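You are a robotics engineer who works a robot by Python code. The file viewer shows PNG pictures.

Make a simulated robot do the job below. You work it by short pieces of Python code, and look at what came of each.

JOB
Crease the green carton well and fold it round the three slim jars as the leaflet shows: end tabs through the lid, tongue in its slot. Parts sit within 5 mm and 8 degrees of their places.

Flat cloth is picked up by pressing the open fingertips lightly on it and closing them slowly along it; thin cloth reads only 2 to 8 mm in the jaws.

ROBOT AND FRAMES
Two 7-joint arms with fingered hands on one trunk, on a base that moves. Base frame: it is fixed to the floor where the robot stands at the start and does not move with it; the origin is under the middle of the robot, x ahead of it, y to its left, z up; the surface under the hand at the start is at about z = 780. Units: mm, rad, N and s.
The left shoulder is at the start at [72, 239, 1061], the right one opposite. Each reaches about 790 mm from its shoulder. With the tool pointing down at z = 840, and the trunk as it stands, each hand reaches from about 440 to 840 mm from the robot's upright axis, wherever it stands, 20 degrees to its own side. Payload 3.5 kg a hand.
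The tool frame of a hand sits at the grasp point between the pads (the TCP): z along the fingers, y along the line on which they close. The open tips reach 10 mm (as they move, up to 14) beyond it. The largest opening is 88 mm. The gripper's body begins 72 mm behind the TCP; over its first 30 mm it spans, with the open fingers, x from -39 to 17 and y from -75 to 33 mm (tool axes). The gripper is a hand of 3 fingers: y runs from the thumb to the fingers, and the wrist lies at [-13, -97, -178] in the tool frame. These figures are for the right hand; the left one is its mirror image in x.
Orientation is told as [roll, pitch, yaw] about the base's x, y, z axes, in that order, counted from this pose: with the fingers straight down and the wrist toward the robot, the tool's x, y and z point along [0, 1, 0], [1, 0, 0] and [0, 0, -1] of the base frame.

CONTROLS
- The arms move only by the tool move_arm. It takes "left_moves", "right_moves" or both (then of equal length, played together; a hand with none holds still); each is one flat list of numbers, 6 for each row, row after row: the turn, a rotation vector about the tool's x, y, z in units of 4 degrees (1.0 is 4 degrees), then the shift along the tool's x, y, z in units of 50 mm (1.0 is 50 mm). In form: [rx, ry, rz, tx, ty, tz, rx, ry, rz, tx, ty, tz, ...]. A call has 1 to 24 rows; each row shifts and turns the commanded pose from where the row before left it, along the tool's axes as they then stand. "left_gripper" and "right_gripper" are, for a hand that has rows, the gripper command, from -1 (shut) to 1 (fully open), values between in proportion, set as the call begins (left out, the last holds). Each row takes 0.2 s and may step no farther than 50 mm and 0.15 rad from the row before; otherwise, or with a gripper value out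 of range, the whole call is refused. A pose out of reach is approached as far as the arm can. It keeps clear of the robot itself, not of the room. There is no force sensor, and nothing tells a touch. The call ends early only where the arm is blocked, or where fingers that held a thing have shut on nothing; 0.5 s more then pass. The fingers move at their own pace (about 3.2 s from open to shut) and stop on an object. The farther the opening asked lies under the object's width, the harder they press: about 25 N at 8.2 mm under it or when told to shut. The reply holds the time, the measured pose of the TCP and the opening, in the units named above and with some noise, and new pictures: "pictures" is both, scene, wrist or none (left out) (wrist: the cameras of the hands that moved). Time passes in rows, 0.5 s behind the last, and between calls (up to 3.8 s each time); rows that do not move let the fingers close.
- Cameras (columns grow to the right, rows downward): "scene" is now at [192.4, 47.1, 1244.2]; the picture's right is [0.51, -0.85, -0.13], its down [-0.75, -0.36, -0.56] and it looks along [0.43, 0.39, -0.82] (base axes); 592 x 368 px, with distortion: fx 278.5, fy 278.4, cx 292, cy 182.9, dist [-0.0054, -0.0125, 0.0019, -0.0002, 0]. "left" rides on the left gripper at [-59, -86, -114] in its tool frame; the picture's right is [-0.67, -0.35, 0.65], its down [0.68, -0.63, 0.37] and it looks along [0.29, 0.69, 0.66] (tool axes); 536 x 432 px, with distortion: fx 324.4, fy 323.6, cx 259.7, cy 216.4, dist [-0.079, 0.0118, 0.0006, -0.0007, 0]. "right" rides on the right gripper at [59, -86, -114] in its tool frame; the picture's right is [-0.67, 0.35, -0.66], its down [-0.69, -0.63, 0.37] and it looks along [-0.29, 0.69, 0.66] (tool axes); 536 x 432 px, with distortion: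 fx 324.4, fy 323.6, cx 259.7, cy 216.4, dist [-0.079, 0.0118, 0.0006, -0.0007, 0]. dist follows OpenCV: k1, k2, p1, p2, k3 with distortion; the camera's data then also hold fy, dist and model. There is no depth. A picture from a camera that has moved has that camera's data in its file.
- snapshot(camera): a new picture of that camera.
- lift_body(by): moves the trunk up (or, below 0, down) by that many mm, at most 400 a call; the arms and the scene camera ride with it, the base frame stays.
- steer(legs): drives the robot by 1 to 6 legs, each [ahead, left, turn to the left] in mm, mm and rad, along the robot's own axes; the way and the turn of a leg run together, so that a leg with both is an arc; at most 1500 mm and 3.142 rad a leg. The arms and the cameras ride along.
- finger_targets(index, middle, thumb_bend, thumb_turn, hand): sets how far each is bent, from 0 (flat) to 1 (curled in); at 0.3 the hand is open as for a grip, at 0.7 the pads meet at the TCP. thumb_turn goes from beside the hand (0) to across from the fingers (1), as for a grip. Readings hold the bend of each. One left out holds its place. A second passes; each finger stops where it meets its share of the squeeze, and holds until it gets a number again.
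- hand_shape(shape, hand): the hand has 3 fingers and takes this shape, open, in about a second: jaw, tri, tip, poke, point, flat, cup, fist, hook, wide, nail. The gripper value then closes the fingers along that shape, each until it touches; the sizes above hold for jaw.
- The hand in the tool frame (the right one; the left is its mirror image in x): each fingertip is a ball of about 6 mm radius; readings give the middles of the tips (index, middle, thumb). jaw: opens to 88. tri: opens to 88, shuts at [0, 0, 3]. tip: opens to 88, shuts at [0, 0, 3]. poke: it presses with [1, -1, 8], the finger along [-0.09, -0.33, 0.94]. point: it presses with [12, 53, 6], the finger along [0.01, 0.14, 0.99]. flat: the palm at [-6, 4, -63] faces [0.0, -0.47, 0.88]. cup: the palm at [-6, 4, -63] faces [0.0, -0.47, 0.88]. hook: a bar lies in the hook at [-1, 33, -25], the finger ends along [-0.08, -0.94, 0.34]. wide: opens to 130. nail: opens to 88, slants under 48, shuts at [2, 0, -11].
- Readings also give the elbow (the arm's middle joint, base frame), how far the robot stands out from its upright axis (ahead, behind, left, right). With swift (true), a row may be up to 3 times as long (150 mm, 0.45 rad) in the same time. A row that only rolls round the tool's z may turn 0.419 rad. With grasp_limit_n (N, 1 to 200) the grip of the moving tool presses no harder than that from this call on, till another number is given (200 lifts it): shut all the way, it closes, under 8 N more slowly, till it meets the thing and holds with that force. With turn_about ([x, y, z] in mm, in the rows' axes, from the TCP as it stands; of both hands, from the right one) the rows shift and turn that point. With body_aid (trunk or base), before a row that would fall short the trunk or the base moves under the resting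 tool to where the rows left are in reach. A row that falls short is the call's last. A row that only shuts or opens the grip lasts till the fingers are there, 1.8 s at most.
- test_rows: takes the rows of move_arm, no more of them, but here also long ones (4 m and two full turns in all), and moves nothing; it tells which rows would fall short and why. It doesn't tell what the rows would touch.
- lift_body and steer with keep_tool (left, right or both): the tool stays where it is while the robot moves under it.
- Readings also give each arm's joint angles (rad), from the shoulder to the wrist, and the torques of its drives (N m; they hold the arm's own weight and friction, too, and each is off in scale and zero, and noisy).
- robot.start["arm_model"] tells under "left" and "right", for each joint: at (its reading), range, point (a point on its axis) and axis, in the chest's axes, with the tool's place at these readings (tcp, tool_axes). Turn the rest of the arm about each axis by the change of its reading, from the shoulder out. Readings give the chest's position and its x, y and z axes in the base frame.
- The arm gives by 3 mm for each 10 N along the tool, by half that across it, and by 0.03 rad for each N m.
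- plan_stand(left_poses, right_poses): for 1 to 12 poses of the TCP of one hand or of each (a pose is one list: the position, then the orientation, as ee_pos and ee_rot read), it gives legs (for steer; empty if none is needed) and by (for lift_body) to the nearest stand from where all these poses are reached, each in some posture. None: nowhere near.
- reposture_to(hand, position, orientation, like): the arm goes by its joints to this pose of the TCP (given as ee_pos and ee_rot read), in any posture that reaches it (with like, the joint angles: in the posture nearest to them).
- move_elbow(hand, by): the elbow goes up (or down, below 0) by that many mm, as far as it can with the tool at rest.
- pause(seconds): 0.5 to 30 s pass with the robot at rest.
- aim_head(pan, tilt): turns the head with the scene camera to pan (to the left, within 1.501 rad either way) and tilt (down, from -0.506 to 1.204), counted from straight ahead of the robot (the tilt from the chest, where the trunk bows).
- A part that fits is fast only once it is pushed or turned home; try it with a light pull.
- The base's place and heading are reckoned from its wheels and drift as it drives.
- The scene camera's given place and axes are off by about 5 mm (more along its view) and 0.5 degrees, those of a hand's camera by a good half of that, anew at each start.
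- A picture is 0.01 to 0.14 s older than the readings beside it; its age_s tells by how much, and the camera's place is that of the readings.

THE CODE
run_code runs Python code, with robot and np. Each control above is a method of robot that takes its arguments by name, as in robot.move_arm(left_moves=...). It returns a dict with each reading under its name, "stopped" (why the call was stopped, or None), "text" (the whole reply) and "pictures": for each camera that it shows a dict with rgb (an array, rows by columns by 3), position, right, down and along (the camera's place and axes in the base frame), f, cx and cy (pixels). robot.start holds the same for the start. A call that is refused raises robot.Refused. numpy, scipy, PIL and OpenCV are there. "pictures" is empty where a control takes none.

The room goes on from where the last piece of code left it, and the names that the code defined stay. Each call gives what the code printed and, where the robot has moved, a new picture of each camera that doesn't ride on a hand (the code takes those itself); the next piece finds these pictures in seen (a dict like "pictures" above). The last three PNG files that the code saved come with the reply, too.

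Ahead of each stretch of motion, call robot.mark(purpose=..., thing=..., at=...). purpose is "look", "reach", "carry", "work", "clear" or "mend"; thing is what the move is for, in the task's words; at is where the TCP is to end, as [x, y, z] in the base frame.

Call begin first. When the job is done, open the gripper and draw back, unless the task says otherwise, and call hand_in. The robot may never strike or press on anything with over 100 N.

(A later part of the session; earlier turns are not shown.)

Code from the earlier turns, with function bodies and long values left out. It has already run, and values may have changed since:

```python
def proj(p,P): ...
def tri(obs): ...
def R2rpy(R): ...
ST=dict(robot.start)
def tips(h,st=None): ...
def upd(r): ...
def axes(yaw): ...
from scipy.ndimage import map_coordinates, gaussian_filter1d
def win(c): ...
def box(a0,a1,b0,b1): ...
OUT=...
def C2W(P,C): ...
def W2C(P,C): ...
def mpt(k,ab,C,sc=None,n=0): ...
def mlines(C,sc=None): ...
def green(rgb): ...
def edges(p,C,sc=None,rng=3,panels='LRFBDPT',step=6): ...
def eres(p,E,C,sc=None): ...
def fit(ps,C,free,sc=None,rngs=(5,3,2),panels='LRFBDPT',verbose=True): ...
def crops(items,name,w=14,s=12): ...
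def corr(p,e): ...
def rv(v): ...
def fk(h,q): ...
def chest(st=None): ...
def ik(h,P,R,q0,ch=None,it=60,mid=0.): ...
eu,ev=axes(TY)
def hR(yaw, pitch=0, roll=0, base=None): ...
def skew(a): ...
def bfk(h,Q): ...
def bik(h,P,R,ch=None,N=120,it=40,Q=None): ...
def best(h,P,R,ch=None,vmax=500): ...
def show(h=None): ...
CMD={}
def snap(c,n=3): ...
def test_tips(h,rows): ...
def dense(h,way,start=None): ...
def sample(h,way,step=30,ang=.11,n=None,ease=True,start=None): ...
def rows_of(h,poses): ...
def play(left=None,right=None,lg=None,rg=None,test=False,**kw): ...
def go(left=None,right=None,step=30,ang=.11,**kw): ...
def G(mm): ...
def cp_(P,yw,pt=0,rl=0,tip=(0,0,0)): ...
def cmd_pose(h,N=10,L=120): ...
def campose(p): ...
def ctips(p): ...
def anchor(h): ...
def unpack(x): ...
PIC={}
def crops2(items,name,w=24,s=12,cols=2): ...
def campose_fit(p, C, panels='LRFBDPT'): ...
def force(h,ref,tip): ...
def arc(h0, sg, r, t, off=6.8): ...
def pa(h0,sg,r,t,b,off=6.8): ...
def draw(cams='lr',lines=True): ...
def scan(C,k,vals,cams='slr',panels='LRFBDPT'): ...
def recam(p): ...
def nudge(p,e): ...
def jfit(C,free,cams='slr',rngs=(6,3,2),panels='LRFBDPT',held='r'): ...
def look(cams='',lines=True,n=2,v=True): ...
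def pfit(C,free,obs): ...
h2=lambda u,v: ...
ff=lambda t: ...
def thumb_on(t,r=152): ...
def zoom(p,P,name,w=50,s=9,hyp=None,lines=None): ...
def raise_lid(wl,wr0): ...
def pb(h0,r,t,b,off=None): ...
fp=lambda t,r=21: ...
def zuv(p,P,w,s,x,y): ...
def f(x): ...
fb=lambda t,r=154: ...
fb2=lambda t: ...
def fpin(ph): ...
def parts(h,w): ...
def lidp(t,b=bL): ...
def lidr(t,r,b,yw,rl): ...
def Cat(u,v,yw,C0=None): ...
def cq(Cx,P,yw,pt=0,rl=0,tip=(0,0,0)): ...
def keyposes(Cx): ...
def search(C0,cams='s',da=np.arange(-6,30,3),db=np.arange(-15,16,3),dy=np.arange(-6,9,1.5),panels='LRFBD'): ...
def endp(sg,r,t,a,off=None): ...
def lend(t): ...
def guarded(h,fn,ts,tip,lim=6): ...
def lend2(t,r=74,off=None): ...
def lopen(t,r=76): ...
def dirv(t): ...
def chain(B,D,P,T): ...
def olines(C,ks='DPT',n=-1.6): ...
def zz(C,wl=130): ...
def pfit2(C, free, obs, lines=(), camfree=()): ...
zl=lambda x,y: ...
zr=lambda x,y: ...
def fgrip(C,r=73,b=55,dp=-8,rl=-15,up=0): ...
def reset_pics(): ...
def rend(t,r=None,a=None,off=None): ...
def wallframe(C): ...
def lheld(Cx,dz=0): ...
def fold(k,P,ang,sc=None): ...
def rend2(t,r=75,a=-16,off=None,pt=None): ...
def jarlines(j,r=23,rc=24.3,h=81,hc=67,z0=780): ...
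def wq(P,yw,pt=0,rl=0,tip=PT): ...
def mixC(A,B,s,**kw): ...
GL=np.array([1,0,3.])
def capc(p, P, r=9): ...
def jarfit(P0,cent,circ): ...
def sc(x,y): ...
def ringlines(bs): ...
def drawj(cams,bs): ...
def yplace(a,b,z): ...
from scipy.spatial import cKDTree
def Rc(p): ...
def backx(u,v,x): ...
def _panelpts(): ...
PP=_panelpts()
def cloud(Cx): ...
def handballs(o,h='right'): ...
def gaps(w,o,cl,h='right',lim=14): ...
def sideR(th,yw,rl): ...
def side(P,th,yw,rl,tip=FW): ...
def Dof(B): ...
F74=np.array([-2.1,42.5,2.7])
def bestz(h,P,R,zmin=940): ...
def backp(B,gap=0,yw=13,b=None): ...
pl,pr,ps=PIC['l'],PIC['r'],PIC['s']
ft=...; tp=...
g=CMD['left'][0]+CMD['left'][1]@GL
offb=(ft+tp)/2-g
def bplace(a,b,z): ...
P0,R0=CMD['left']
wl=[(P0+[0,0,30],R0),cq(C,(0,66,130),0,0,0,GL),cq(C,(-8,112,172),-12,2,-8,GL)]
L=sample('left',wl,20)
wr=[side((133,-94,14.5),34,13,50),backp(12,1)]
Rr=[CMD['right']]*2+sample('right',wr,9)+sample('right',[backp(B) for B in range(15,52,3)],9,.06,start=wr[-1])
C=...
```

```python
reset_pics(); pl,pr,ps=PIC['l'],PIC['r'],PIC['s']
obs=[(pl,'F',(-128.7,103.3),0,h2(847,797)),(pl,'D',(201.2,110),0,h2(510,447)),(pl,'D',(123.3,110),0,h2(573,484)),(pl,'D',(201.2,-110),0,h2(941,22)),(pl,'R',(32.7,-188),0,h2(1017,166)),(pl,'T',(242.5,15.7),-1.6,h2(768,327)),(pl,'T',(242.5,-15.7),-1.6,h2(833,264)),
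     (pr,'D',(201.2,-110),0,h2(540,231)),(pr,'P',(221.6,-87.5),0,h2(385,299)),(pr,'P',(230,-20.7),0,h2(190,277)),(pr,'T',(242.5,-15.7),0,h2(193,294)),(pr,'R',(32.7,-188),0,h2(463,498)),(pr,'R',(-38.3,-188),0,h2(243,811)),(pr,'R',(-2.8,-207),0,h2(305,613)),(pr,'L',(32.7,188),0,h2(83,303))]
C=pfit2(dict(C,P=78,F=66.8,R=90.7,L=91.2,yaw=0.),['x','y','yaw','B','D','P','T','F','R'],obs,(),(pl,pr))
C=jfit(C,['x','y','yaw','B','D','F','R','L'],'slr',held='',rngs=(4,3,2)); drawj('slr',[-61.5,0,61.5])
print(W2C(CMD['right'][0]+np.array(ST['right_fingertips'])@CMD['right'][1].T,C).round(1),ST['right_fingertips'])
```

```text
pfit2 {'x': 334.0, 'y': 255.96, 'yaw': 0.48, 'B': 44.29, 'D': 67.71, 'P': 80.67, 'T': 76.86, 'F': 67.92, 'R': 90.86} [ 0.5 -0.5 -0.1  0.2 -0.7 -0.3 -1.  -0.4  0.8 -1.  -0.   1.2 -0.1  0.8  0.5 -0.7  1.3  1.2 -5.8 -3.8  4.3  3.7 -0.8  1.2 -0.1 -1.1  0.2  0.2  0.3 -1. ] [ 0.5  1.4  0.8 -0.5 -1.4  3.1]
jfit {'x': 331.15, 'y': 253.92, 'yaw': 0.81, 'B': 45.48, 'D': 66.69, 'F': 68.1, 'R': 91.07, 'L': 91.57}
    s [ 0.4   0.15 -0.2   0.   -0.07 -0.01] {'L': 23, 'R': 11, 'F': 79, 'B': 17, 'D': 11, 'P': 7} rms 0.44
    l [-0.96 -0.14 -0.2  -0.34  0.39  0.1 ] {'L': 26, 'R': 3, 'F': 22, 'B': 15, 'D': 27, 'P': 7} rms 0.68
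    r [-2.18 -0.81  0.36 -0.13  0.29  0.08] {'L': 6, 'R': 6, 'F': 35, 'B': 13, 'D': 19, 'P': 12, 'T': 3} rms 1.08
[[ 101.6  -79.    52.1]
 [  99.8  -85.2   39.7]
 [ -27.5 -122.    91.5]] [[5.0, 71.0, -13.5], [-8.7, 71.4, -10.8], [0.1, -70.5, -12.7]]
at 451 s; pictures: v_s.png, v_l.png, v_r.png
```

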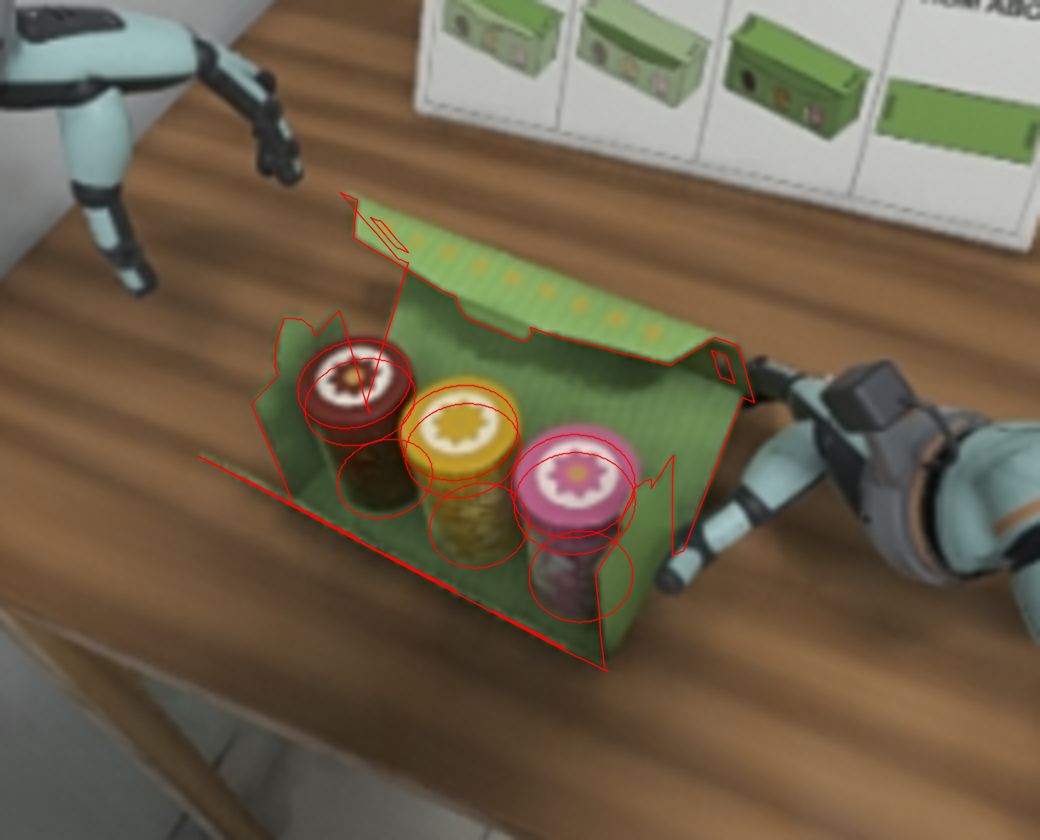

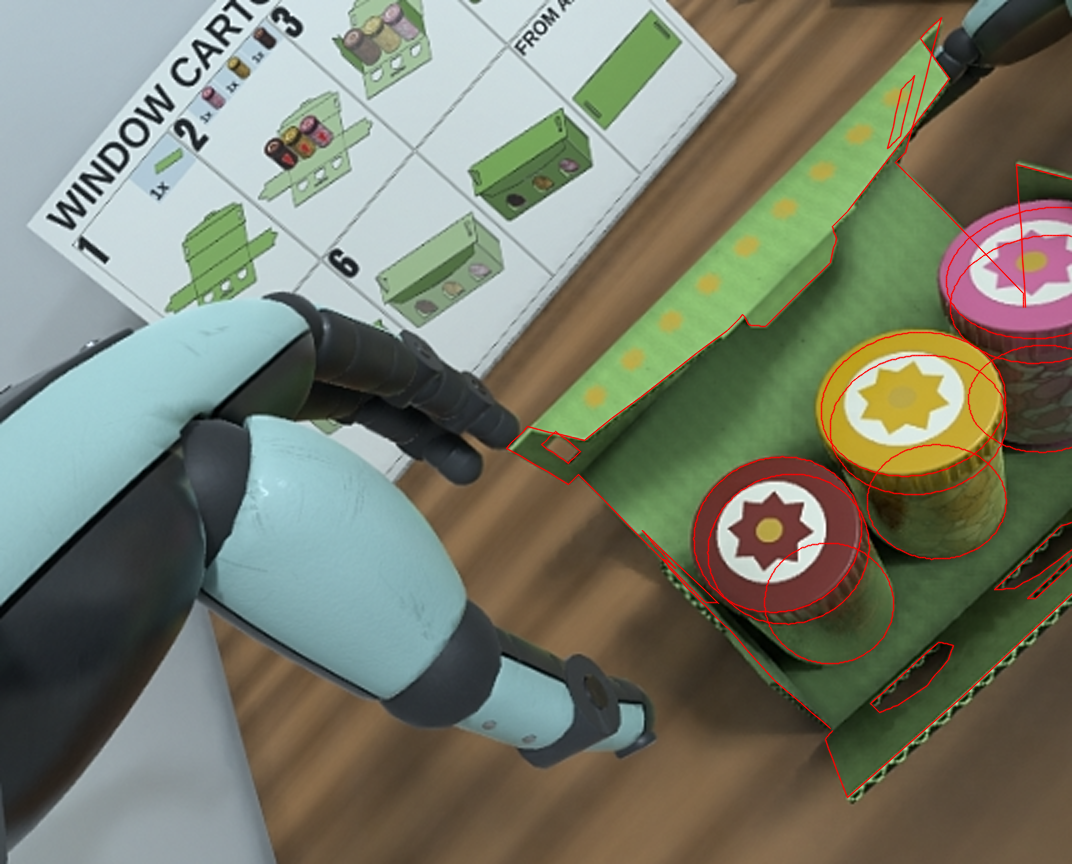

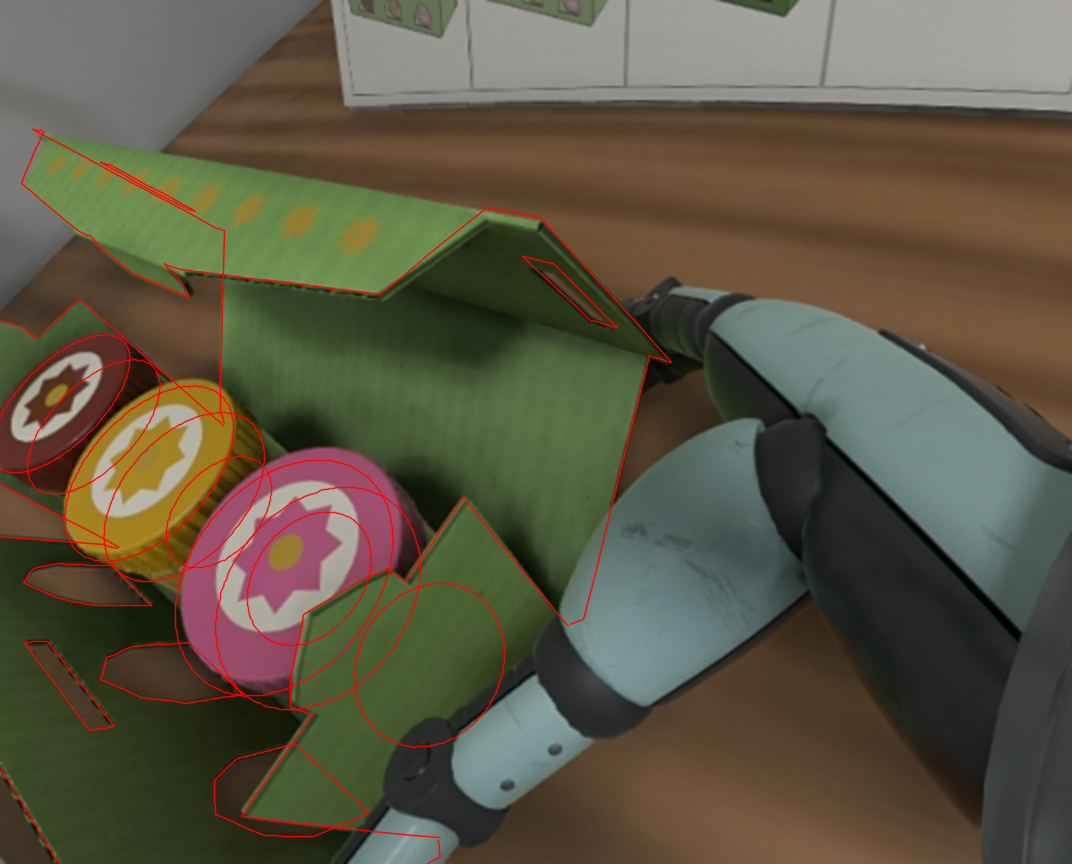

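```python
pl,pr,ps=PIC['l'],PIC['r'],PIC['s']
for nm,o in (('pink',[(pl,*h2(1031,262)),(pr,*h2(286,552)),(ps,*sc(576,472))]),('yellow',[(pl,*h2(901,397)),(pr,*h2(146,458)),(ps,*sc(459,424))]),('brown',[(pl,*h2(769,530)),(pr,*h2(56,396)),(ps,*sc(354,376))])):
    X,e=tri(o); print(nm,W2C(X,C).round(1),np.round(e,1))
_hb=handballs
def handballs(o,h='right'):
    d=_hb(min(o,126),h)
    if o>126:
        for k in ('idx tip','mid tip'): d[k][:,1:3]+=[3,-1.8]
        d['th tip'][:,1:3]+=[-1,-2]
    for k,t in (('idx','idx tip'),('mid','mid tip'),('thumb','th tip')):
        e=d[k][0].copy(); e[3]=min(e[3],7); d[t]=np.linspace(d[t][0],e,8)
    return d
FW=np.array([-2,71.2,-12.1]); TW=np.array([0,-70.5,-12.6])
def mind(w,o,cl,keys):
    hb=handballs(o); a=np.vstack([hb[k] for k in keys]); return (cl[0].query(w[0]+a[:,:3]@w[1].T)[0]-a[:,3]-.8).min()
FK=('idx tip','mid tip','idx','mid')
print('now',gaps(CMD['right'],130,cloud(C)))
def behind(B,r,b,th,yw,rl,o=130,tip=None,gap=0):
    cl=cloud(dict(C,B=B)); H=np.array([32.5,0]); tip=FW if tip is None else tip
    for ph in np.arange(B-35,B,.2):
        m=H+r*dirv(ph); w=side((m[0],b,m[1]),th,yw,rl,tip)
        if mind(w,o,cl,FK)<gap: break
    return w
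for B,r,b,th,yw,rl in [(44,75,-83,14,17,53),(43,62,-84,8,16,55),(43,52,-84,2,15,56),(43,50,-83,2,10,56),(43,50,-82,2,5,56),(43,50,-82,4,5,50),(43,48,-78,4,7,52)]:
    w=behind(B,r,b,th,yw,rl); print(B,r,W2C(w[0]+w[1]@FW,C).round(),W2C(w[0]+w[1]@TW,C).round(),gaps(w,130,cloud(dict(C,B=B))),bestz('right',*w))
```

```text
pink [  3.6 -61.5  83.4] [0.8 0.8 1.4]
yellow [ 1.9  0.7 82.8] [0.4 0.2 0.6]
brown [ 0.7 62.1 82.8] [0.8 0.7 1.4]
now {'idx tip': '3.3B', 'mid tip': '10.4B', 'idx': '3.4B', 'mid': '9.2D'}
44 75 [ 99. -83.  35.] [ -32. -124.   69.] {'idx tip': '5.6B', 'idx': '-0.0D', 'mid': '12.6D'} mg 0.64 [ 1.23  0.63 -1.26  1.87  0.77 -0.78  2.31] elb z 959 (max 1065)
43 62 [ 90. -84.  22.] [ -44. -122.   43.] {'idx tip': '6.4B', 'mid tip': '11.7table', 'idx': '-0.1B'} mg 0.40 [ 1.27  0.63 -1.41  1.9   0.42 -0.76  2.6 ] elb z 965 (max 1023)
43 52 [ 83. -84.  13.] [ -54. -120.   19.] {'idx tip': '7.4B', 'mid tip': '2.1table', 'th tip': '13.4F', 'idx': '-0.0B', 'mid': '6.2table'} mg 0.15 [ 1.32  0.6  -1.55  1.9   0.16 -0.83  2.86] elb z 970 (max 990)
43 50 [ 82. -83.   7.] [ -58. -107.   14.] {'idx tip': '8.3table', 'mid tip': '-3.5table', 'th tip': '4.6F', 'idx': '-0.0B', 'mid': '0.6table', 'thumb': '9.8F'} mg 0.16 [ 1.23  0.55 -1.48  1.89  0.2  -0.97  2.85] elb z 943 (max 969)
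43 50 [ 82. -82.   7.] [-59. -94.  14.] {'idx tip': '8.3table', 'mid tip': '-3.5table', 'th tip': '-4.7F', 'idx': '-2.0B', 'mid': '0.6table', 'thumb': '-2.1F'} mg 0.05 [ 1.25  0.49 -1.5   1.89  0.22 -1.13  2.96] elb z 941 (max 949)
43 50 [ 82. -82.   7.] [-59. -93.  19.] {'idx tip': '7.8table', 'mid tip': '-3.1table', 'th tip': '-6.5F', 'idx': '-5.4B', 'mid': '2.2table', 'thumb': '-1.3F'} mg 0.12 [ 1.31  0.48 -1.49  1.89  0.42 -1.19  2.88] elb z 957 (max 978)
43 48 [ 80. -78.   7.] [-60. -94.  18.] {'idx tip': '7.7table', 'mid tip': '-3.5table', 'th tip': '-5.0F', 'idx': '-7.0B', 'mid': '1.4table', 'thumb': '-1.6F'} mg 0.14 [ 1.29  0.5  -1.49  1.89  0.36 -1.11  2.87] elb z 954 (max 976)
at 451 s; pictures: none, as the robot has not moved
```

```python
def mind(w,o,cl,keys,h='right'):
    hb=handballs(o,h); a=np.vstack([hb[k] for k in keys]); return (cl[0].query(w[0]+a[:,:3]@w[1].T)[0]-a[:,3]-.8).min()
MX=np.array([-1,1,1.])
def behind(B,r,b,th,yw,rl,o=130,tip=None,gap=0,h='right'):
    cl=cloud(dict(C,B=B)); H=np.array([32.5,0]); tip=(FW if h=='right' else FW*MX) if tip is None else tip
    for ph in np.arange(B-35,B,.2):
        m=H+r*dirv(ph); w=side((m[0],b,m[1]),th,yw,rl,tip)
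        if mind(w,o,cl,FK,h)<gap: break
    return w
def sols(h,P,R):
    Q,pts,mg=bik(h,P,R,N=240); out=[]
    for sg in (-1,1):
        for lo,hi in ((900,1000),(1000,1100),(1100,1250)):
            ok=(np.sign(Q[:,5])==sg)&(pts[:,3,2]>lo)&(pts[:,3,2]<=hi)&(Q[:,2]<0.3)&(Q[:,0]>0)&(np.abs(Q[:,5])<2.1)
            if ok.any(): i=np.argmax(np.where(ok,mg,-1)); out.append('   mg %.2f %s elbow u %.0f v %.0f z %.0f'%(mg[i],Q[i],pts[i,3]@eu,pts[i,3]@ev,pts[i,3,2]))
    return '\n'+'\n'.join(out)
C.update(x=332.8,y=254.2,B=44.5,D=67,P=80,T=82,F=67.3)
print('now',gaps(CMD['right'],130,cloud(C)),ST['left_joint angles'])
for B,r,b,th,yw,rl in [(44.5,70,85,15,-14,-55),(66,68,85,-12,-14,-55),(70,62,83,-10,-3,-55),(70,62,83,-10,-3,-45)]:
    w=behind(B,r,b,th,yw,rl,h='left'); print(B,r,W2C(w[0]+w[1]@(FW*MX),C).round(),W2C(w[0]+w[1]@TW,C).round(),gaps(w,130,cloud(dict(C,B=B)),'left'),sols('left',*w))
cl=cloud(dict(C,B=90,D=90,F=90,P=85))
for th,yw,rl in [(-6,-3,-55),(-6,-3,-45)]:
    w=side((40.3,86,54),th,yw,rl,F74*MX); print(th,yw,rl,W2C(w[0]+w[1]@np.array([0,-43.3,1.7]),C).round(),gaps(w,74,cl,'left',lim=20),sols('left',*w))
```

```text
now {'idx tip': '0.4B', 'mid tip': '7.9B', 'idx': '0.6B', 'mid': '6.6D'} [1.627, 1.913, -1.442, 2.166, 1.925, -0.799, 0.562]
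44.5 70 [98. 85. 25.] [-34. 119.  62.] {'idx tip': '12.9B', 'idx': '-0.1D'} 
   mg 0.41 [ 0.62  0.96 -0.2   1.3   2.45 -1.68  0.57] elbow u 110 v 444 z 924
   mg 0.07 [ 1.49  1.34 -1.92  1.33 -2.79 -1.15 -0.31] elbow u 169 v 459 z 1098
   mg 0.29 [ 1.69  1.27 -2.27  1.32 -2.52 -1.18 -0.47] elbow u 190 v 442 z 1122
   mg 0.36 [ 0.76  1.21 -0.67  1.31 -1.19  1.38  2.65] elbow u 116 v 472 z 988
   mg 0.73 [ 1.44  1.35 -1.83  1.33 -0.33  1.15  2.24] elbow u 164 v 463 z 1092
   mg 0.57 [ 1.54  1.33 -2.    1.32 -0.22  1.15  2.17] elbow u 173 v 456 z 1104
66 68 [84. 85. 45.] [-51. 119.  18.] {'idx tip': '12.3B', 'th tip': '11.4F', 'idx': '-0.1D'} 
   mg 0.31 [ 0.4   1.   -0.16  1.44  2.55 -1.3  -0.09] elbow u 55 v 457 z 913
   mg 0.53 [ 1.45  1.41 -2.04  1.46 -2.34 -1.07 -1.14] elbow u 149 v 472 z 1098
   mg 0.41 [ 1.53  1.38 -2.16  1.46 -2.25 -1.1  -1.18] elbow u 157 v 466 z 1105
   mg 0.95 [ 0.62  1.32 -0.76  1.46 -0.63  1.02  2.05] elbow u 78 v 490 z 999
   mg 1.05 [ 0.79  1.4  -1.05  1.46 -0.37  0.99  1.9 ] elbow u 93 v 491 z 1029
   mg 0.46 [ 1.5   1.39 -2.11  1.46  0.27  1.09  1.39] elbow u 154 v 469 z 1102
70 62 [77. 83. 43.] [-62.  90.  20.] {'idx tip': '11.5B', 'th tip': '-6.7F', 'idx': '-0.0B', 'thumb': '-6.1F'} 
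   mg 0.37 [ 0.26  1.09 -0.21  1.65  2.49 -0.91 -0.1 ] elbow u 20 v 474 z 930
   mg 0.58 [ 1.32  1.51 -1.88  1.68 -2.28 -0.8  -1.3 ] elbow u 116 v 487 z 1097
   mg 0.60 [ 1.39  1.5  -1.97  1.68 -2.23 -0.82 -1.33] elbow u 122 v 484 z 1103
   mg 0.77 [ 0.43  1.36 -0.62  1.67 -0.52  0.7   2.23] elbow u 45 v 498 z 1000
   mg 0.84 [ 0.52  1.41 -0.77  1.67 -0.34  0.68  2.11] elbow u 54 v 500 z 1017
   mg 0.63 [ 1.36  1.51 -1.93  1.68  0.47  0.81  1.41] elbow u 120 v 486 z 1100
70 62 [83. 83. 36.] [-56.  89.  13.] {'th tip': '-6.9F', 'idx': '-3.6B', 'thumb': '-4.4F'} 
   mg 0.74 [ 0.24  1.02 -0.11  1.74  2.12 -0.92  0.09] elbow u 15 v 464 z 913
   mg 0.38 [ 1.22  1.55 -1.69  1.77 -2.48 -0.52 -1.37] elbow u 102 v 493 z 1096
   mg 0.55 [ 1.38  1.54 -1.91  1.77 -2.32 -0.56 -1.48] elbow u 114 v 487 z 1108
   mg 0.48 [ 0.39  1.34 -0.53  1.75 -0.86  0.57  2.52] elbow u 39 v 498 z 996
   mg 0.75 [ 0.66  1.49 -0.96  1.76 -0.27  0.46  2.1 ] elbow u 65 v 502 z 1045
   mg 0.74 [ 1.29  1.55 -1.79  1.77  0.46  0.53  1.45] elbow u 108 v 490 z 1101
-6 -3 -55 [-45.  90.  47.] {'idx tip': '-0.6B', 'mid tip': '1.0B', 'th tip': '-2.1F', 'idx': '3.4B', 'mid': '5.4B', 'thumb': '-1.1F'} 
   mg 0.37 [ 0.23  1.17 -0.14  1.69  2.5  -0.97  0.05] elbow u 15 v 485 z 951
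   mg 0.12 [ 0.96  1.61 -1.35  1.73 -2.74 -0.72 -0.87] elbow u 74 v 501 z 1091
   mg 0.48 [ 1.49  1.59 -2.01  1.72 -2.39 -0.8  -1.12] elbow u 104 v 489 z 1125
   mg 0.46 [ 0.29  1.33 -0.34  1.7  -0.86  0.83  2.54] elbow u 24 v 499 z 992
   mg 0.80 [ 0.57  1.53 -0.82  1.71 -0.32  0.72  2.19] elbow u 50 v 506 z 1053
   mg 0.74 [ 1.34  1.61 -1.83  1.73  0.25  0.77  1.69] elbow u 95 v 493 z 1116
-6 -3 -45 [-45.  90.  47.] {'idx tip': '-0.5B', 'mid tip': '1.0B', 'th tip': '-2.1F', 'idx': '2.3D', 'mid': '5.1B', 'thumb': '-2.9F'} 
   mg 0.71 [ 0.21  1.01  0.06  1.81  2.1  -1.14  0.33] elbow u 8 v 465 z 913
   mg 0.34 [ 0.31  1.43 -0.38  1.81  2.52 -0.67 -0.11] elbow u 24 v 506 z 1022
   mg 0.35 [ 1.63  1.64 -2.1   1.84 -2.51 -0.57 -1.22] elbow u 95 v 489 z 1144
   mg 0.22 [ 0.25  1.33 -0.24  1.81 -1.17  0.77  2.78] elbow u 17 v 501 z 995
   mg 0.68 [ 0.63  1.62 -0.88  1.83 -0.41  0.53  2.31] elbow u 49 v 507 z 1079
   mg 0.67 [ 0.93  1.66 -1.25  1.84 -0.13  0.51  2.08] elbow u 63 v 503 z 1103
at 451 s; pictures: none, as the robot has not moved
```

```python
FWL=FW*MX
wl0=[cq(C,(25,160,140),-13,-4,-25,GL),side((104,150,62),14,-14,-48,FWL),side((98,118,26),16,-14,-52,FWL)]
w_c=behind(44.5,62,91,16,-14,-52,h='left',gap=1); print(W2C(w_c[0]+w_c[1]@FWL,C))
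wl0+=[w_c]
cl=cloud(C)
for w in sample('left',wl0,20,.1):
    g=gaps(w,130,cl,'left',lim=10)
    if g: print(W2C(w[0]+w[1]@FWL,C).round(),g)
Bs=[50,56,62,68,73]
wl1=[behind(B,np.interp(B,[44,73],[62,58]),np.interp(B,[44,73],[91,89]),np.interp(B,[44,73],[16,-4]),-14,-52,h='left') for B in Bs]
wr1=[behind(B,np.interp(B,[44,62],[80,70]),np.interp(B,[44,62],[-83,-88]),np.interp(B,[44,73],[19,14]),17,53) for B in Bs]
for B,a,b in zip(Bs,wl1,wr1):
    cl=cloud(dict(C,B=B)); print(B,W2C(a[0]+a[1]@FWL,C).round(),W2C(a[0]+a[1]@TW,C).round(),gaps(a,130,cl,'left'),'\n     R',W2C(b[0]+b[1]@FW,C).round(),gaps(b,130,cl))
wl2=[behind(73,56,87,-4,yw,-52,h='left') for yw in (-8,-3)]
for a in wl2: print(W2C(a[0]+a[1]@FWL,C).round(),W2C(a[0]+a[1]@TW,C).round(),gaps(a,130,cl,'left'))
go(wl0,step=20,ang=.1,test=True); go(wl0+wl1+wl2+[side((40.3,86,50),-4,-3,-52,F74*MX)],step=20,ang=.1,test=True); go(None,wr1,test=True)
```

```text
[89.44 91.   24.52]
[ 92. 100.  25.] {'idx tip': '9.2B', 'idx': '7.8D'}
[89. 91. 25.] {'idx tip': '7.0B', 'idx': '0.9D'}
50 [85. 91. 31.] [-49. 124.  61.] {'idx tip': '5.4B', 'idx': '-0.1D'} 
     R [ 91. -85.  49.] {'idx tip': '-0.1B', 'mid tip': '7.7B', 'idx': '-0.1B', 'mid': '7.5B'}
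56 [81. 90. 36.] [-55. 124.  56.] {'idx tip': '5.6B', 'idx': '-0.1D'} 
     R [ 83. -86.  53.] {'idx tip': '0.4B', 'mid tip': '7.2B', 'idx': '-0.0B', 'mid': '7.2B'}
62 [76. 90. 40.] [-61. 123.  51.] {'idx tip': '5.5B', 'mid tip': '13.7B', 'idx': '-0.1D', 'mid': '13.7B'} 
     R [ 75. -88.  56.] {'idx tip': '0.2B', 'mid tip': '6.0B', 'idx': '-0.2B', 'mid': '6.2B'}
68 [71. 89. 44.] [-67. 123.  45.] {'idx tip': '5.4B', 'mid tip': '13.2B', 'idx': '-0.0D', 'mid': '13.2B'} 
     R [ 68. -88.  60.] {'idx tip': '-0.1B', 'mid tip': '4.2B', 'idx': '-0.1B', 'mid': '4.8B'}
73 [66. 89. 47.] [-71. 122.  39.] {'idx tip': '5.1B', 'mid tip': '12.6B', 'idx': '-0.1D', 'mid': '12.6B'} 
     R [ 62. -88.  64.] {'idx tip': '-0.0B', 'mid tip': '3.0B', 'idx': '0.2B', 'mid': '4.1B'}
[65. 87. 45.] [-75. 106.  37.] {'idx tip': '4.2B', 'mid tip': '10.4B', 'th tip': '7.2F', 'idx': '-0.1D', 'mid': '10.3B', 'thumb': '7.5F'}
[67. 87. 44.] [-75.  94.  36.] {'idx tip': '5.1B', 'mid tip': '10.5B', 'th tip': '-1.4F', 'idx': '-0.0B', 'mid': '10.1B', 'thumb': '-3.2F'}
14 rows: ['every row is in reach']
20 rows: ['every row is in reach']
2 rows: ['every row is in reach']
at 451 s; pictures: scene
```

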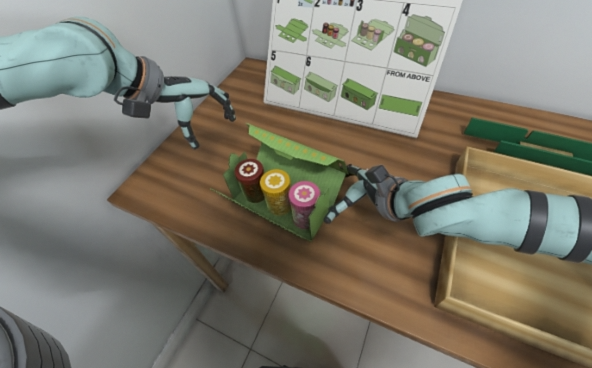

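```python
wl0=[cq(C,(25,160,140),-13,-4,-25,GL),side((108,150,66),18,-15,-48,FWL),side((106,114,36),22,-15,-52,FWL)]
robot.mark(purpose='reach',thing='back of the green carton',at=wl0[-1][0].round().tolist())
upd(robot.hand_shape(shape='wide',hand='left'))
go(wl0,step=18,ang=.08); look('')
print(ST['left_fingertips'])
C=jfit(C,['x','y','yaw','B','D','F','R','L','W'],'slr',held='',rngs=(5,3,2)); drawj('slr',[-61.5,0,61.5])
```

```text
left err [-0.9 -0.4  1.4] tips [[105.7, 109.7, 43.3], [103.3, 117.6, 31.2], [-21.5, 150.3, 90.9]] op 129.7 tq [10.96, 9.92, 5.05, 0.66, 0.41, 0.16, 0.0] q [ 0.88  1.18 -0.65  1.15  2.75 -1.66  0.48] elb 142 464 998
right err [ 0.9 -0.   3.5] tips [[100.9, -79.4, 55.7], [99.1, -85.6, 43.3], [-28.2, -122.2, 95.1]] op 130.0 tq [14.46, 2.45, 7.65, 2.04, -0.21, 0.17, 0.19] q [ 1.47  0.7  -1.44  1.89  0.86 -0.69  2.47] elb 322 -340 1026
[[-5.1, 70.6, -12.4], [9.5, 70.8, -11.4], [0.3, -71.1, -13.2]]
jfit {'x': 331.21, 'y': 254.23, 'yaw': 0.62, 'B': 46.71, 'D': 67.31, 'F': 68.19, 'R': 90.53, 'L': 91.37, 'W': 0.17}
    s [ 0.49  0.3  -0.1   0.02 -0.13 -0.  ] {'L': 23, 'R': 11, 'F': 80, 'B': 17, 'D': 7, 'P': 6} rms 0.51
    l [-1.5  -1.37 -0.99  0.02  0.53  0.03] {'L': 9, 'R': 4, 'F': 33, 'B': 20, 'D': 16, 'P': 5, 'T': 2} rms 1.23
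    r [-2.51 -0.69  0.09 -0.12  0.43 -0.04] {'L': 7, 'R': 6, 'F': 35, 'B': 14, 'D': 15, 'P': 10, 'T': 3} rms 1.19
at 455 s; pictures: scene, v_s.png, v_l.png, v_r.png
```

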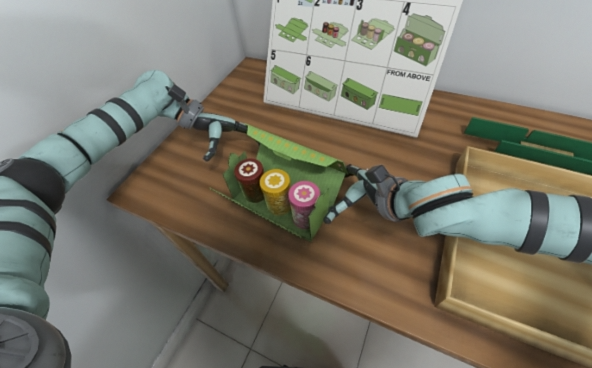

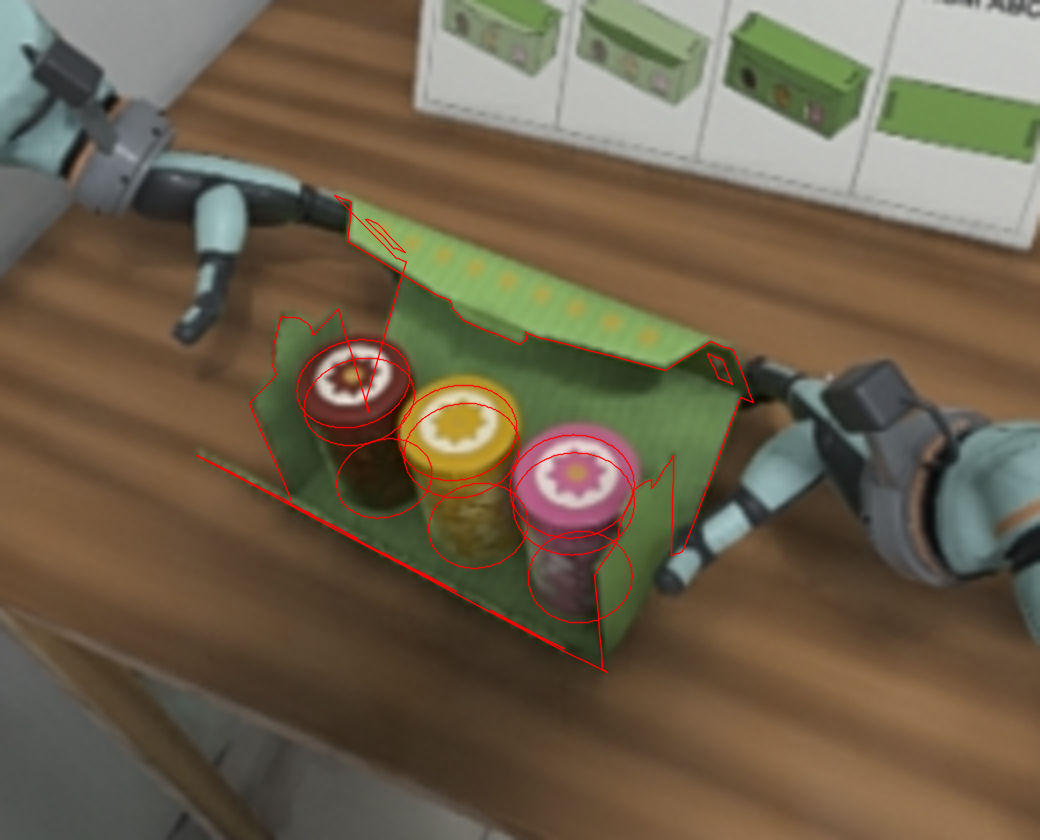

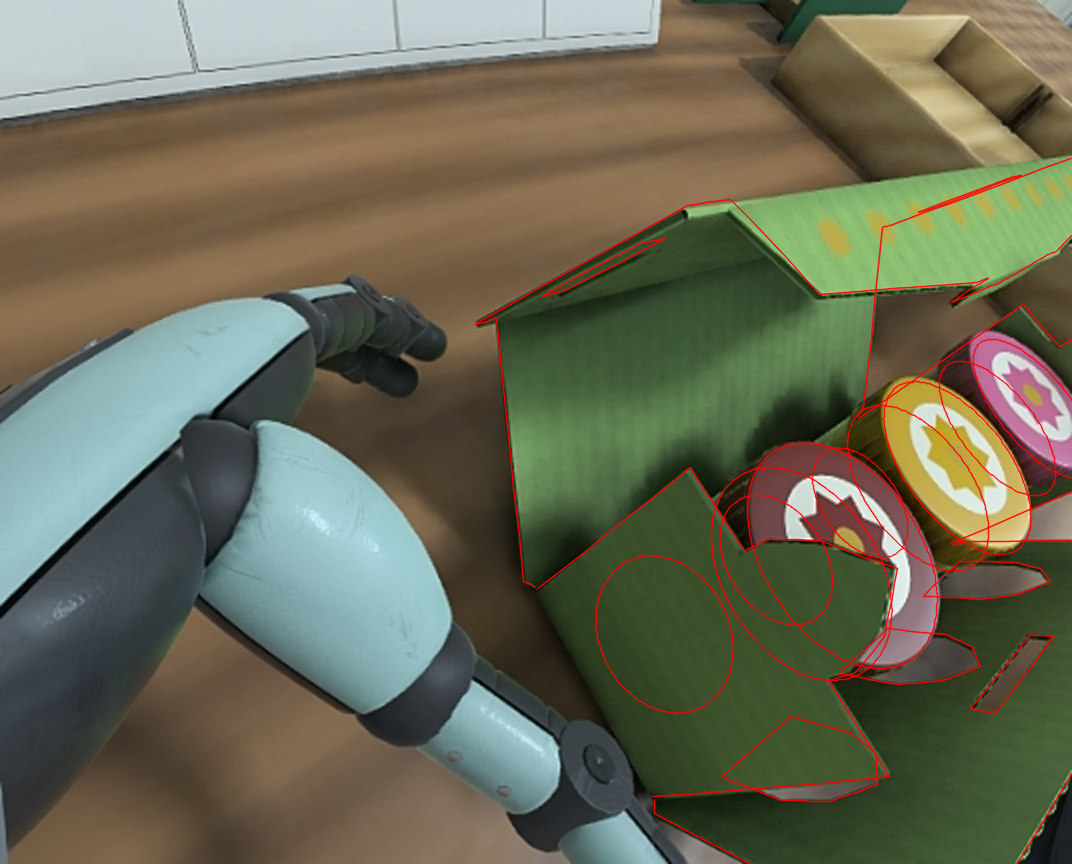

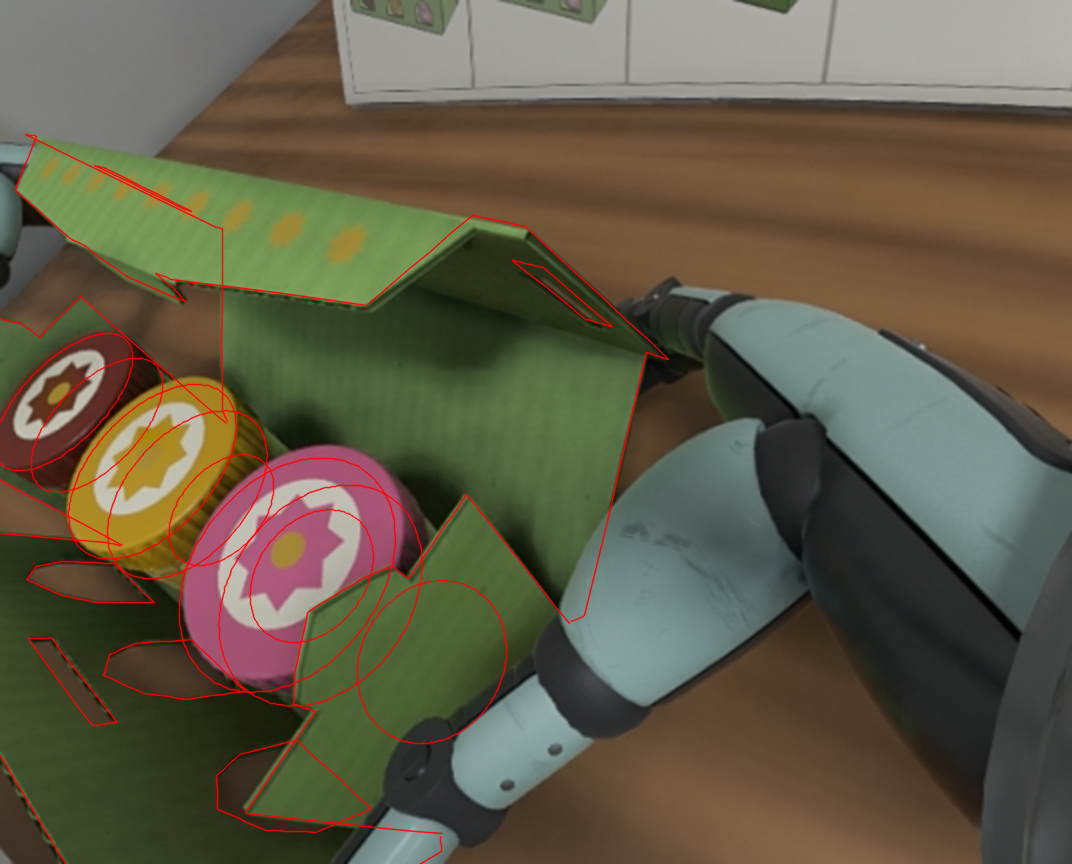

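```python
_edges=edges
SKIP={'scene':'F'}
def edges(p,C,sc=None,rng=3,panels='LRFBDPT',step=6):
    return _edges(p,C,sc,rng,''.join(k for k in panels if k not in SKIP.get(p['cam'],'')),step)
uvs=[sc(576,472),sc(459,424),sc(353,376)]
reset_pics(); C=jfit(dict(C,x=333,F=67),['x','y','yaw','B','D','F','R','L'],'slr',held='',rngs=(5,3,2,2),panels='LRFB')
pl,pr,ps=PIC['l'],PIC['r'],PIC['s']
for nm,o in (('pink',[(pl,*h2(1033,393)),(pr,*h2(288,550)),(ps,*uvs[0])]),('yellow',[(pl,*h2(958,458)),(pr,*h2(149,456)),(ps,*uvs[1])]),('brown',[(pl,*h2(850,543)),(pr,*h2(59,393)),(ps,*uvs[2])])):
    X,e=tri(o); print(nm,W2C(X,C).round(1),np.round(e,1))
drawj('slr',[-61.5,0,61.5])
```

```text
jfit {'x': 332.58, 'y': 254.27, 'yaw': 0.78, 'B': 48.19, 'D': 67.31, 'F': 68.47, 'R': 90.85, 'L': 91.14}
    s [ 0.33  0.13 -0.17  0.01 -0.02 -0.02] {'L': 22, 'R': 13, 'B': 17} rms 0.34
    l [-1.29 -0.74 -0.81 -0.17  0.03  0.06] {'L': 9, 'R': 5, 'F': 31, 'B': 20} rms 0.80
    r [-0.88 -0.08 -0.4  -0.08  0.31  0.19] {'L': 6, 'R': 6, 'F': 35, 'B': 14} rms 0.81
pink [  3.  -61.8  83.4] [0.4 0.4 0.5]
yellow [ 1.1  0.6 82.3] [0.1 0.6 0.6]
brown [ 0.1 61.8 82.8] [0.3 0.2 0.4]
at 455 s; pictures: v_s.png, v_l.png, v_r.png
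```

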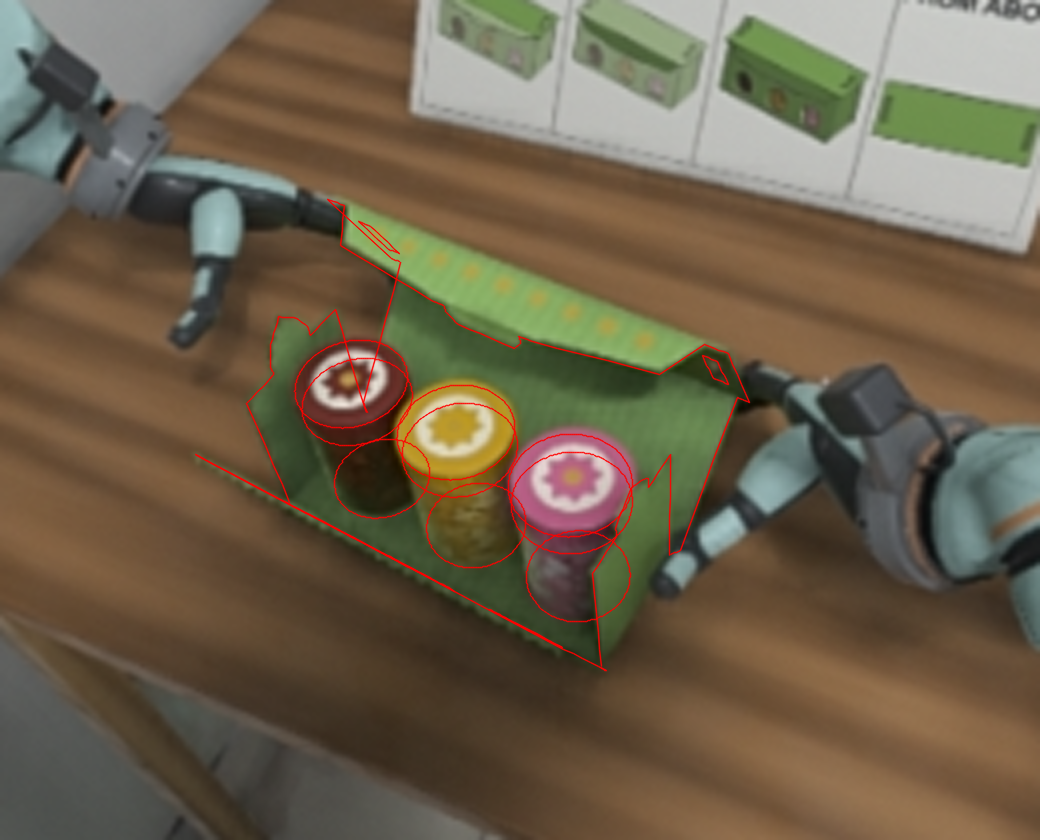

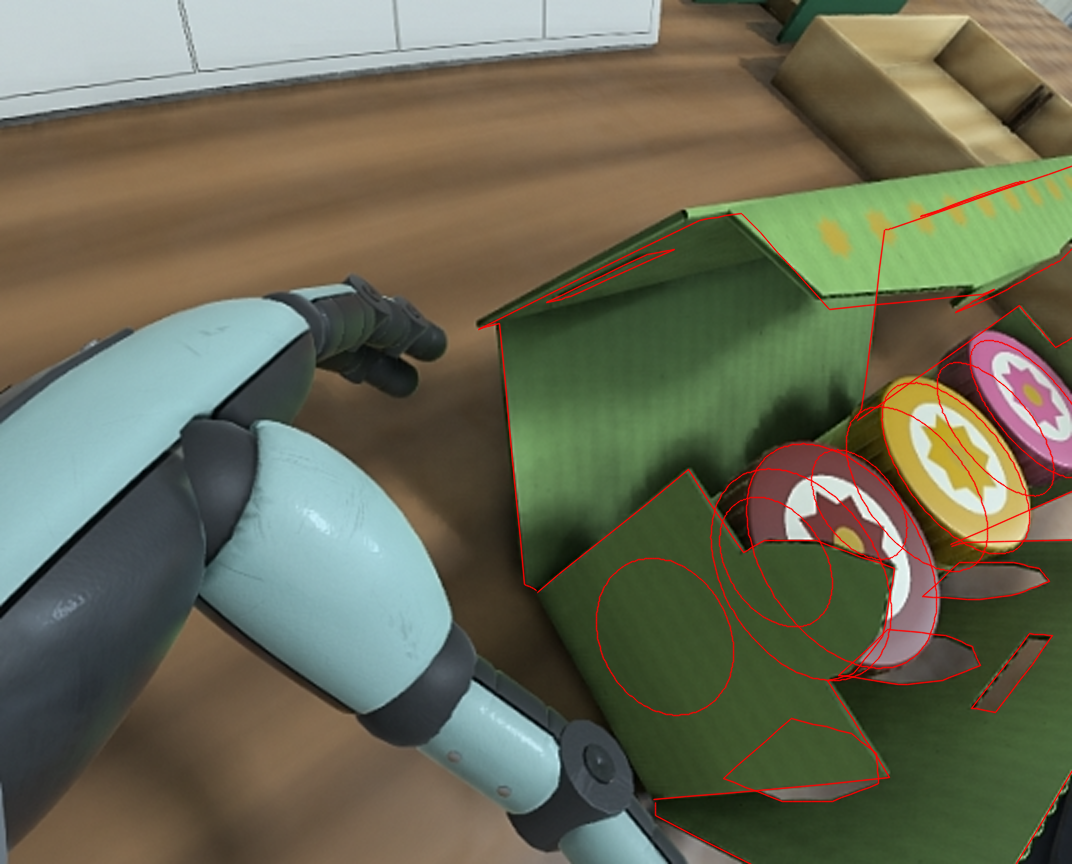

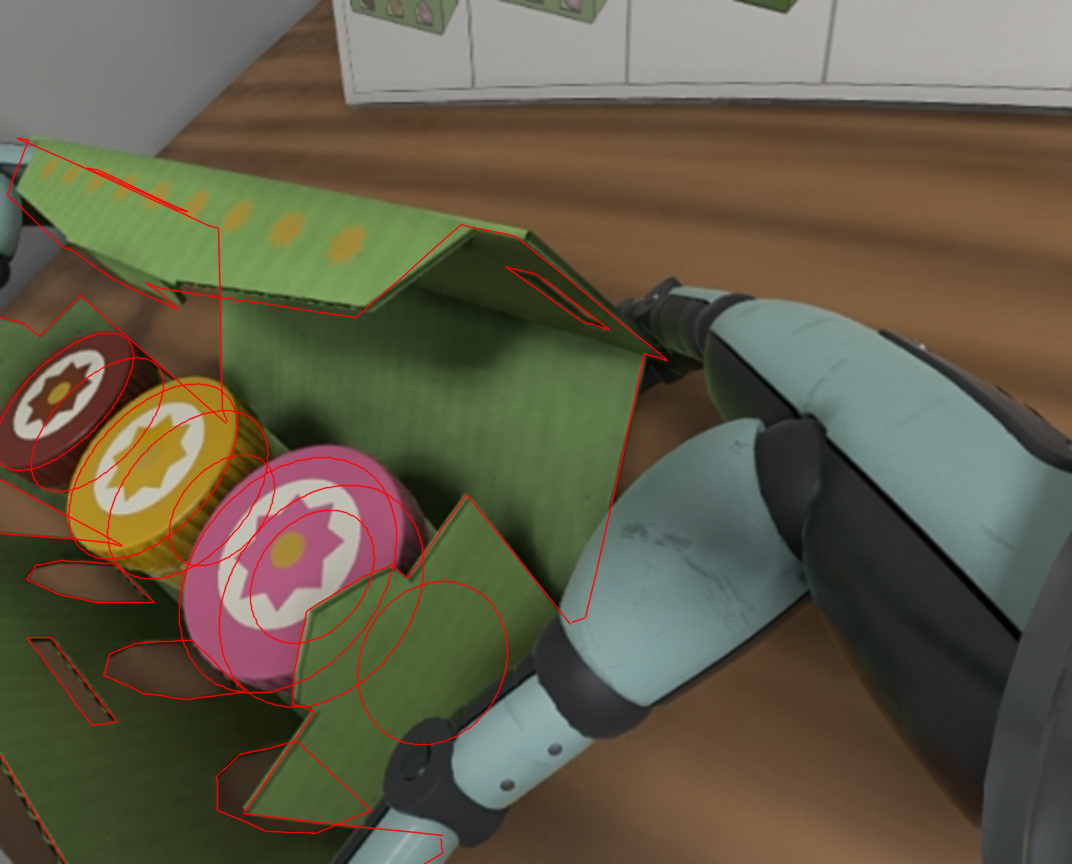

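```python
SKIP={}
def edges(p,C,sc=None,rng=3,panels='LRFBDPT',step=6):
    E=_edges(p,C,sc,rng,''.join(k for k in panels if k not in SKIP.get(p['cam'],'')),step); out=[]
    im=p['rgb'].astype(float)
    for k,q,e,m in E:
        # side of the edge on which the card lies
        nrm=np.array([-e[1],e[0]]); T_=PT_[k]; s=1 if T_.query(q+nrm*2.5)[0]<T_.query(q-nrm*2.5)[0] else -1
        uv=proj(p,np.vstack([mpt(k,[q,q+e,q+s*nrm*3],C,sc),mpt(k,q,C,sc,-1.6)])); d=uv[1]-uv[0]; d/=np.linalg.norm(d)+1e-9; nn=np.array([-d[1],d[0]])
        ins=(uv[2]-uv[0])@nn; sc_=np.linalg.norm(uv[1]-uv[0])
        c=np.array([m+2*nn,m-2*nn]); g=green(np.stack([map_coordinates(im[...,i],[c[:,1],c[:,0]],order=1) for i in range(3)],1))
        if abs(ins)<.5*sc_ or np.sign(ins)!=np.sign(g[0]-g[1]): continue
        out.append((k,q,e,m,-1.6 if ((uv[3]-uv[0])@nn)*ins<0 else 0))
    return out
PT_={k:cKDTree(PP[k]) for k in PP}
def eres(p,E,C,sc=None):
    r=[]
    for k in OUT:
        for n in (0,-1.6):
            Ek=[e for e in E if e[0]==k and e[4]==n]
            if not Ek: continue
            q=np.array([e[1] for e in Ek]); d=np.array([e[2] for e in Ek]); m=np.array([e[3] for e in Ek])
            u=proj(p,mpt(k,np.vstack([q,q+d]),C,sc,n)); u0,u1=u[:len(q)],u[len(q):]; t=u1-u0; t/=np.linalg.norm(t,axis=1)[:,None]+1e-9
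            r.append((m-u0)[:,1]*t[:,0]-(m-u0)[:,0]*t[:,1])
    return np.concatenate(r) if r else np.zeros(0)
reset_pics(); C=jfit(dict(C,B=47),['x','y','yaw','K','W','B','D','P','F','R','L'],'slr',held='',rngs=(5,3,2,2))
pl,pr,ps=PIC['l'],PIC['r'],PIC['s']
for nm,o in (('pink',[(pl,*h2(1033,393)),(pr,*h2(288,550)),(ps,*uvs[0])]),('yellow',[(pl,*h2(958,458)),(pr,*h2(149,456)),(ps,*uvs[1])]),('brown',[(pl,*h2(850,543)),(pr,*h2(59,393)),(ps,*uvs[2])])):
    X,e=tri(o); print(nm,W2C(X,C).round(1),np.round(e,1))
drawj('slr',[-61.5,0,61.5])
```

```text
jfit {'x': 333.24, 'y': 255.78, 'yaw': 0.66, 'K': -0.17, 'W': -0.14, 'B': 47.08, 'D': 67.06, 'P': 78.35, 'F': 68.14, 'R': 90.69, 'L': 91.53}
    s [ 0.21 -0.01  1.35  0.02 -0.05 -0.01] {'L': 23, 'R': 10, 'F': 2, 'B': 15, 'D': 9, 'P': 5} rms 0.41
    l [-0.24  1.03  0.96  0.28  0.12  0.01] {'L': 10, 'R': 3, 'F': 30, 'B': 19, 'D': 8, 'P': 6} rms 0.73
    r [-1.31 -0.94  0.52 -0.04 -0.07  0.15] {'L': 6, 'R': 8, 'F': 31, 'B': 14, 'D': 7, 'P': 11, 'T': 2} rms 0.58
pink [  3.1 -62.5  82.8] [0.2 0.5 0.4]
yellow [ 1.1  0.1 82. ] [0.2 0.4 0.4]
brown [ 0.  61.5 82.8] [0.2 0.1 0.1]
at 455 s; pictures: v_s.png, v_l.png, v_r.png
```

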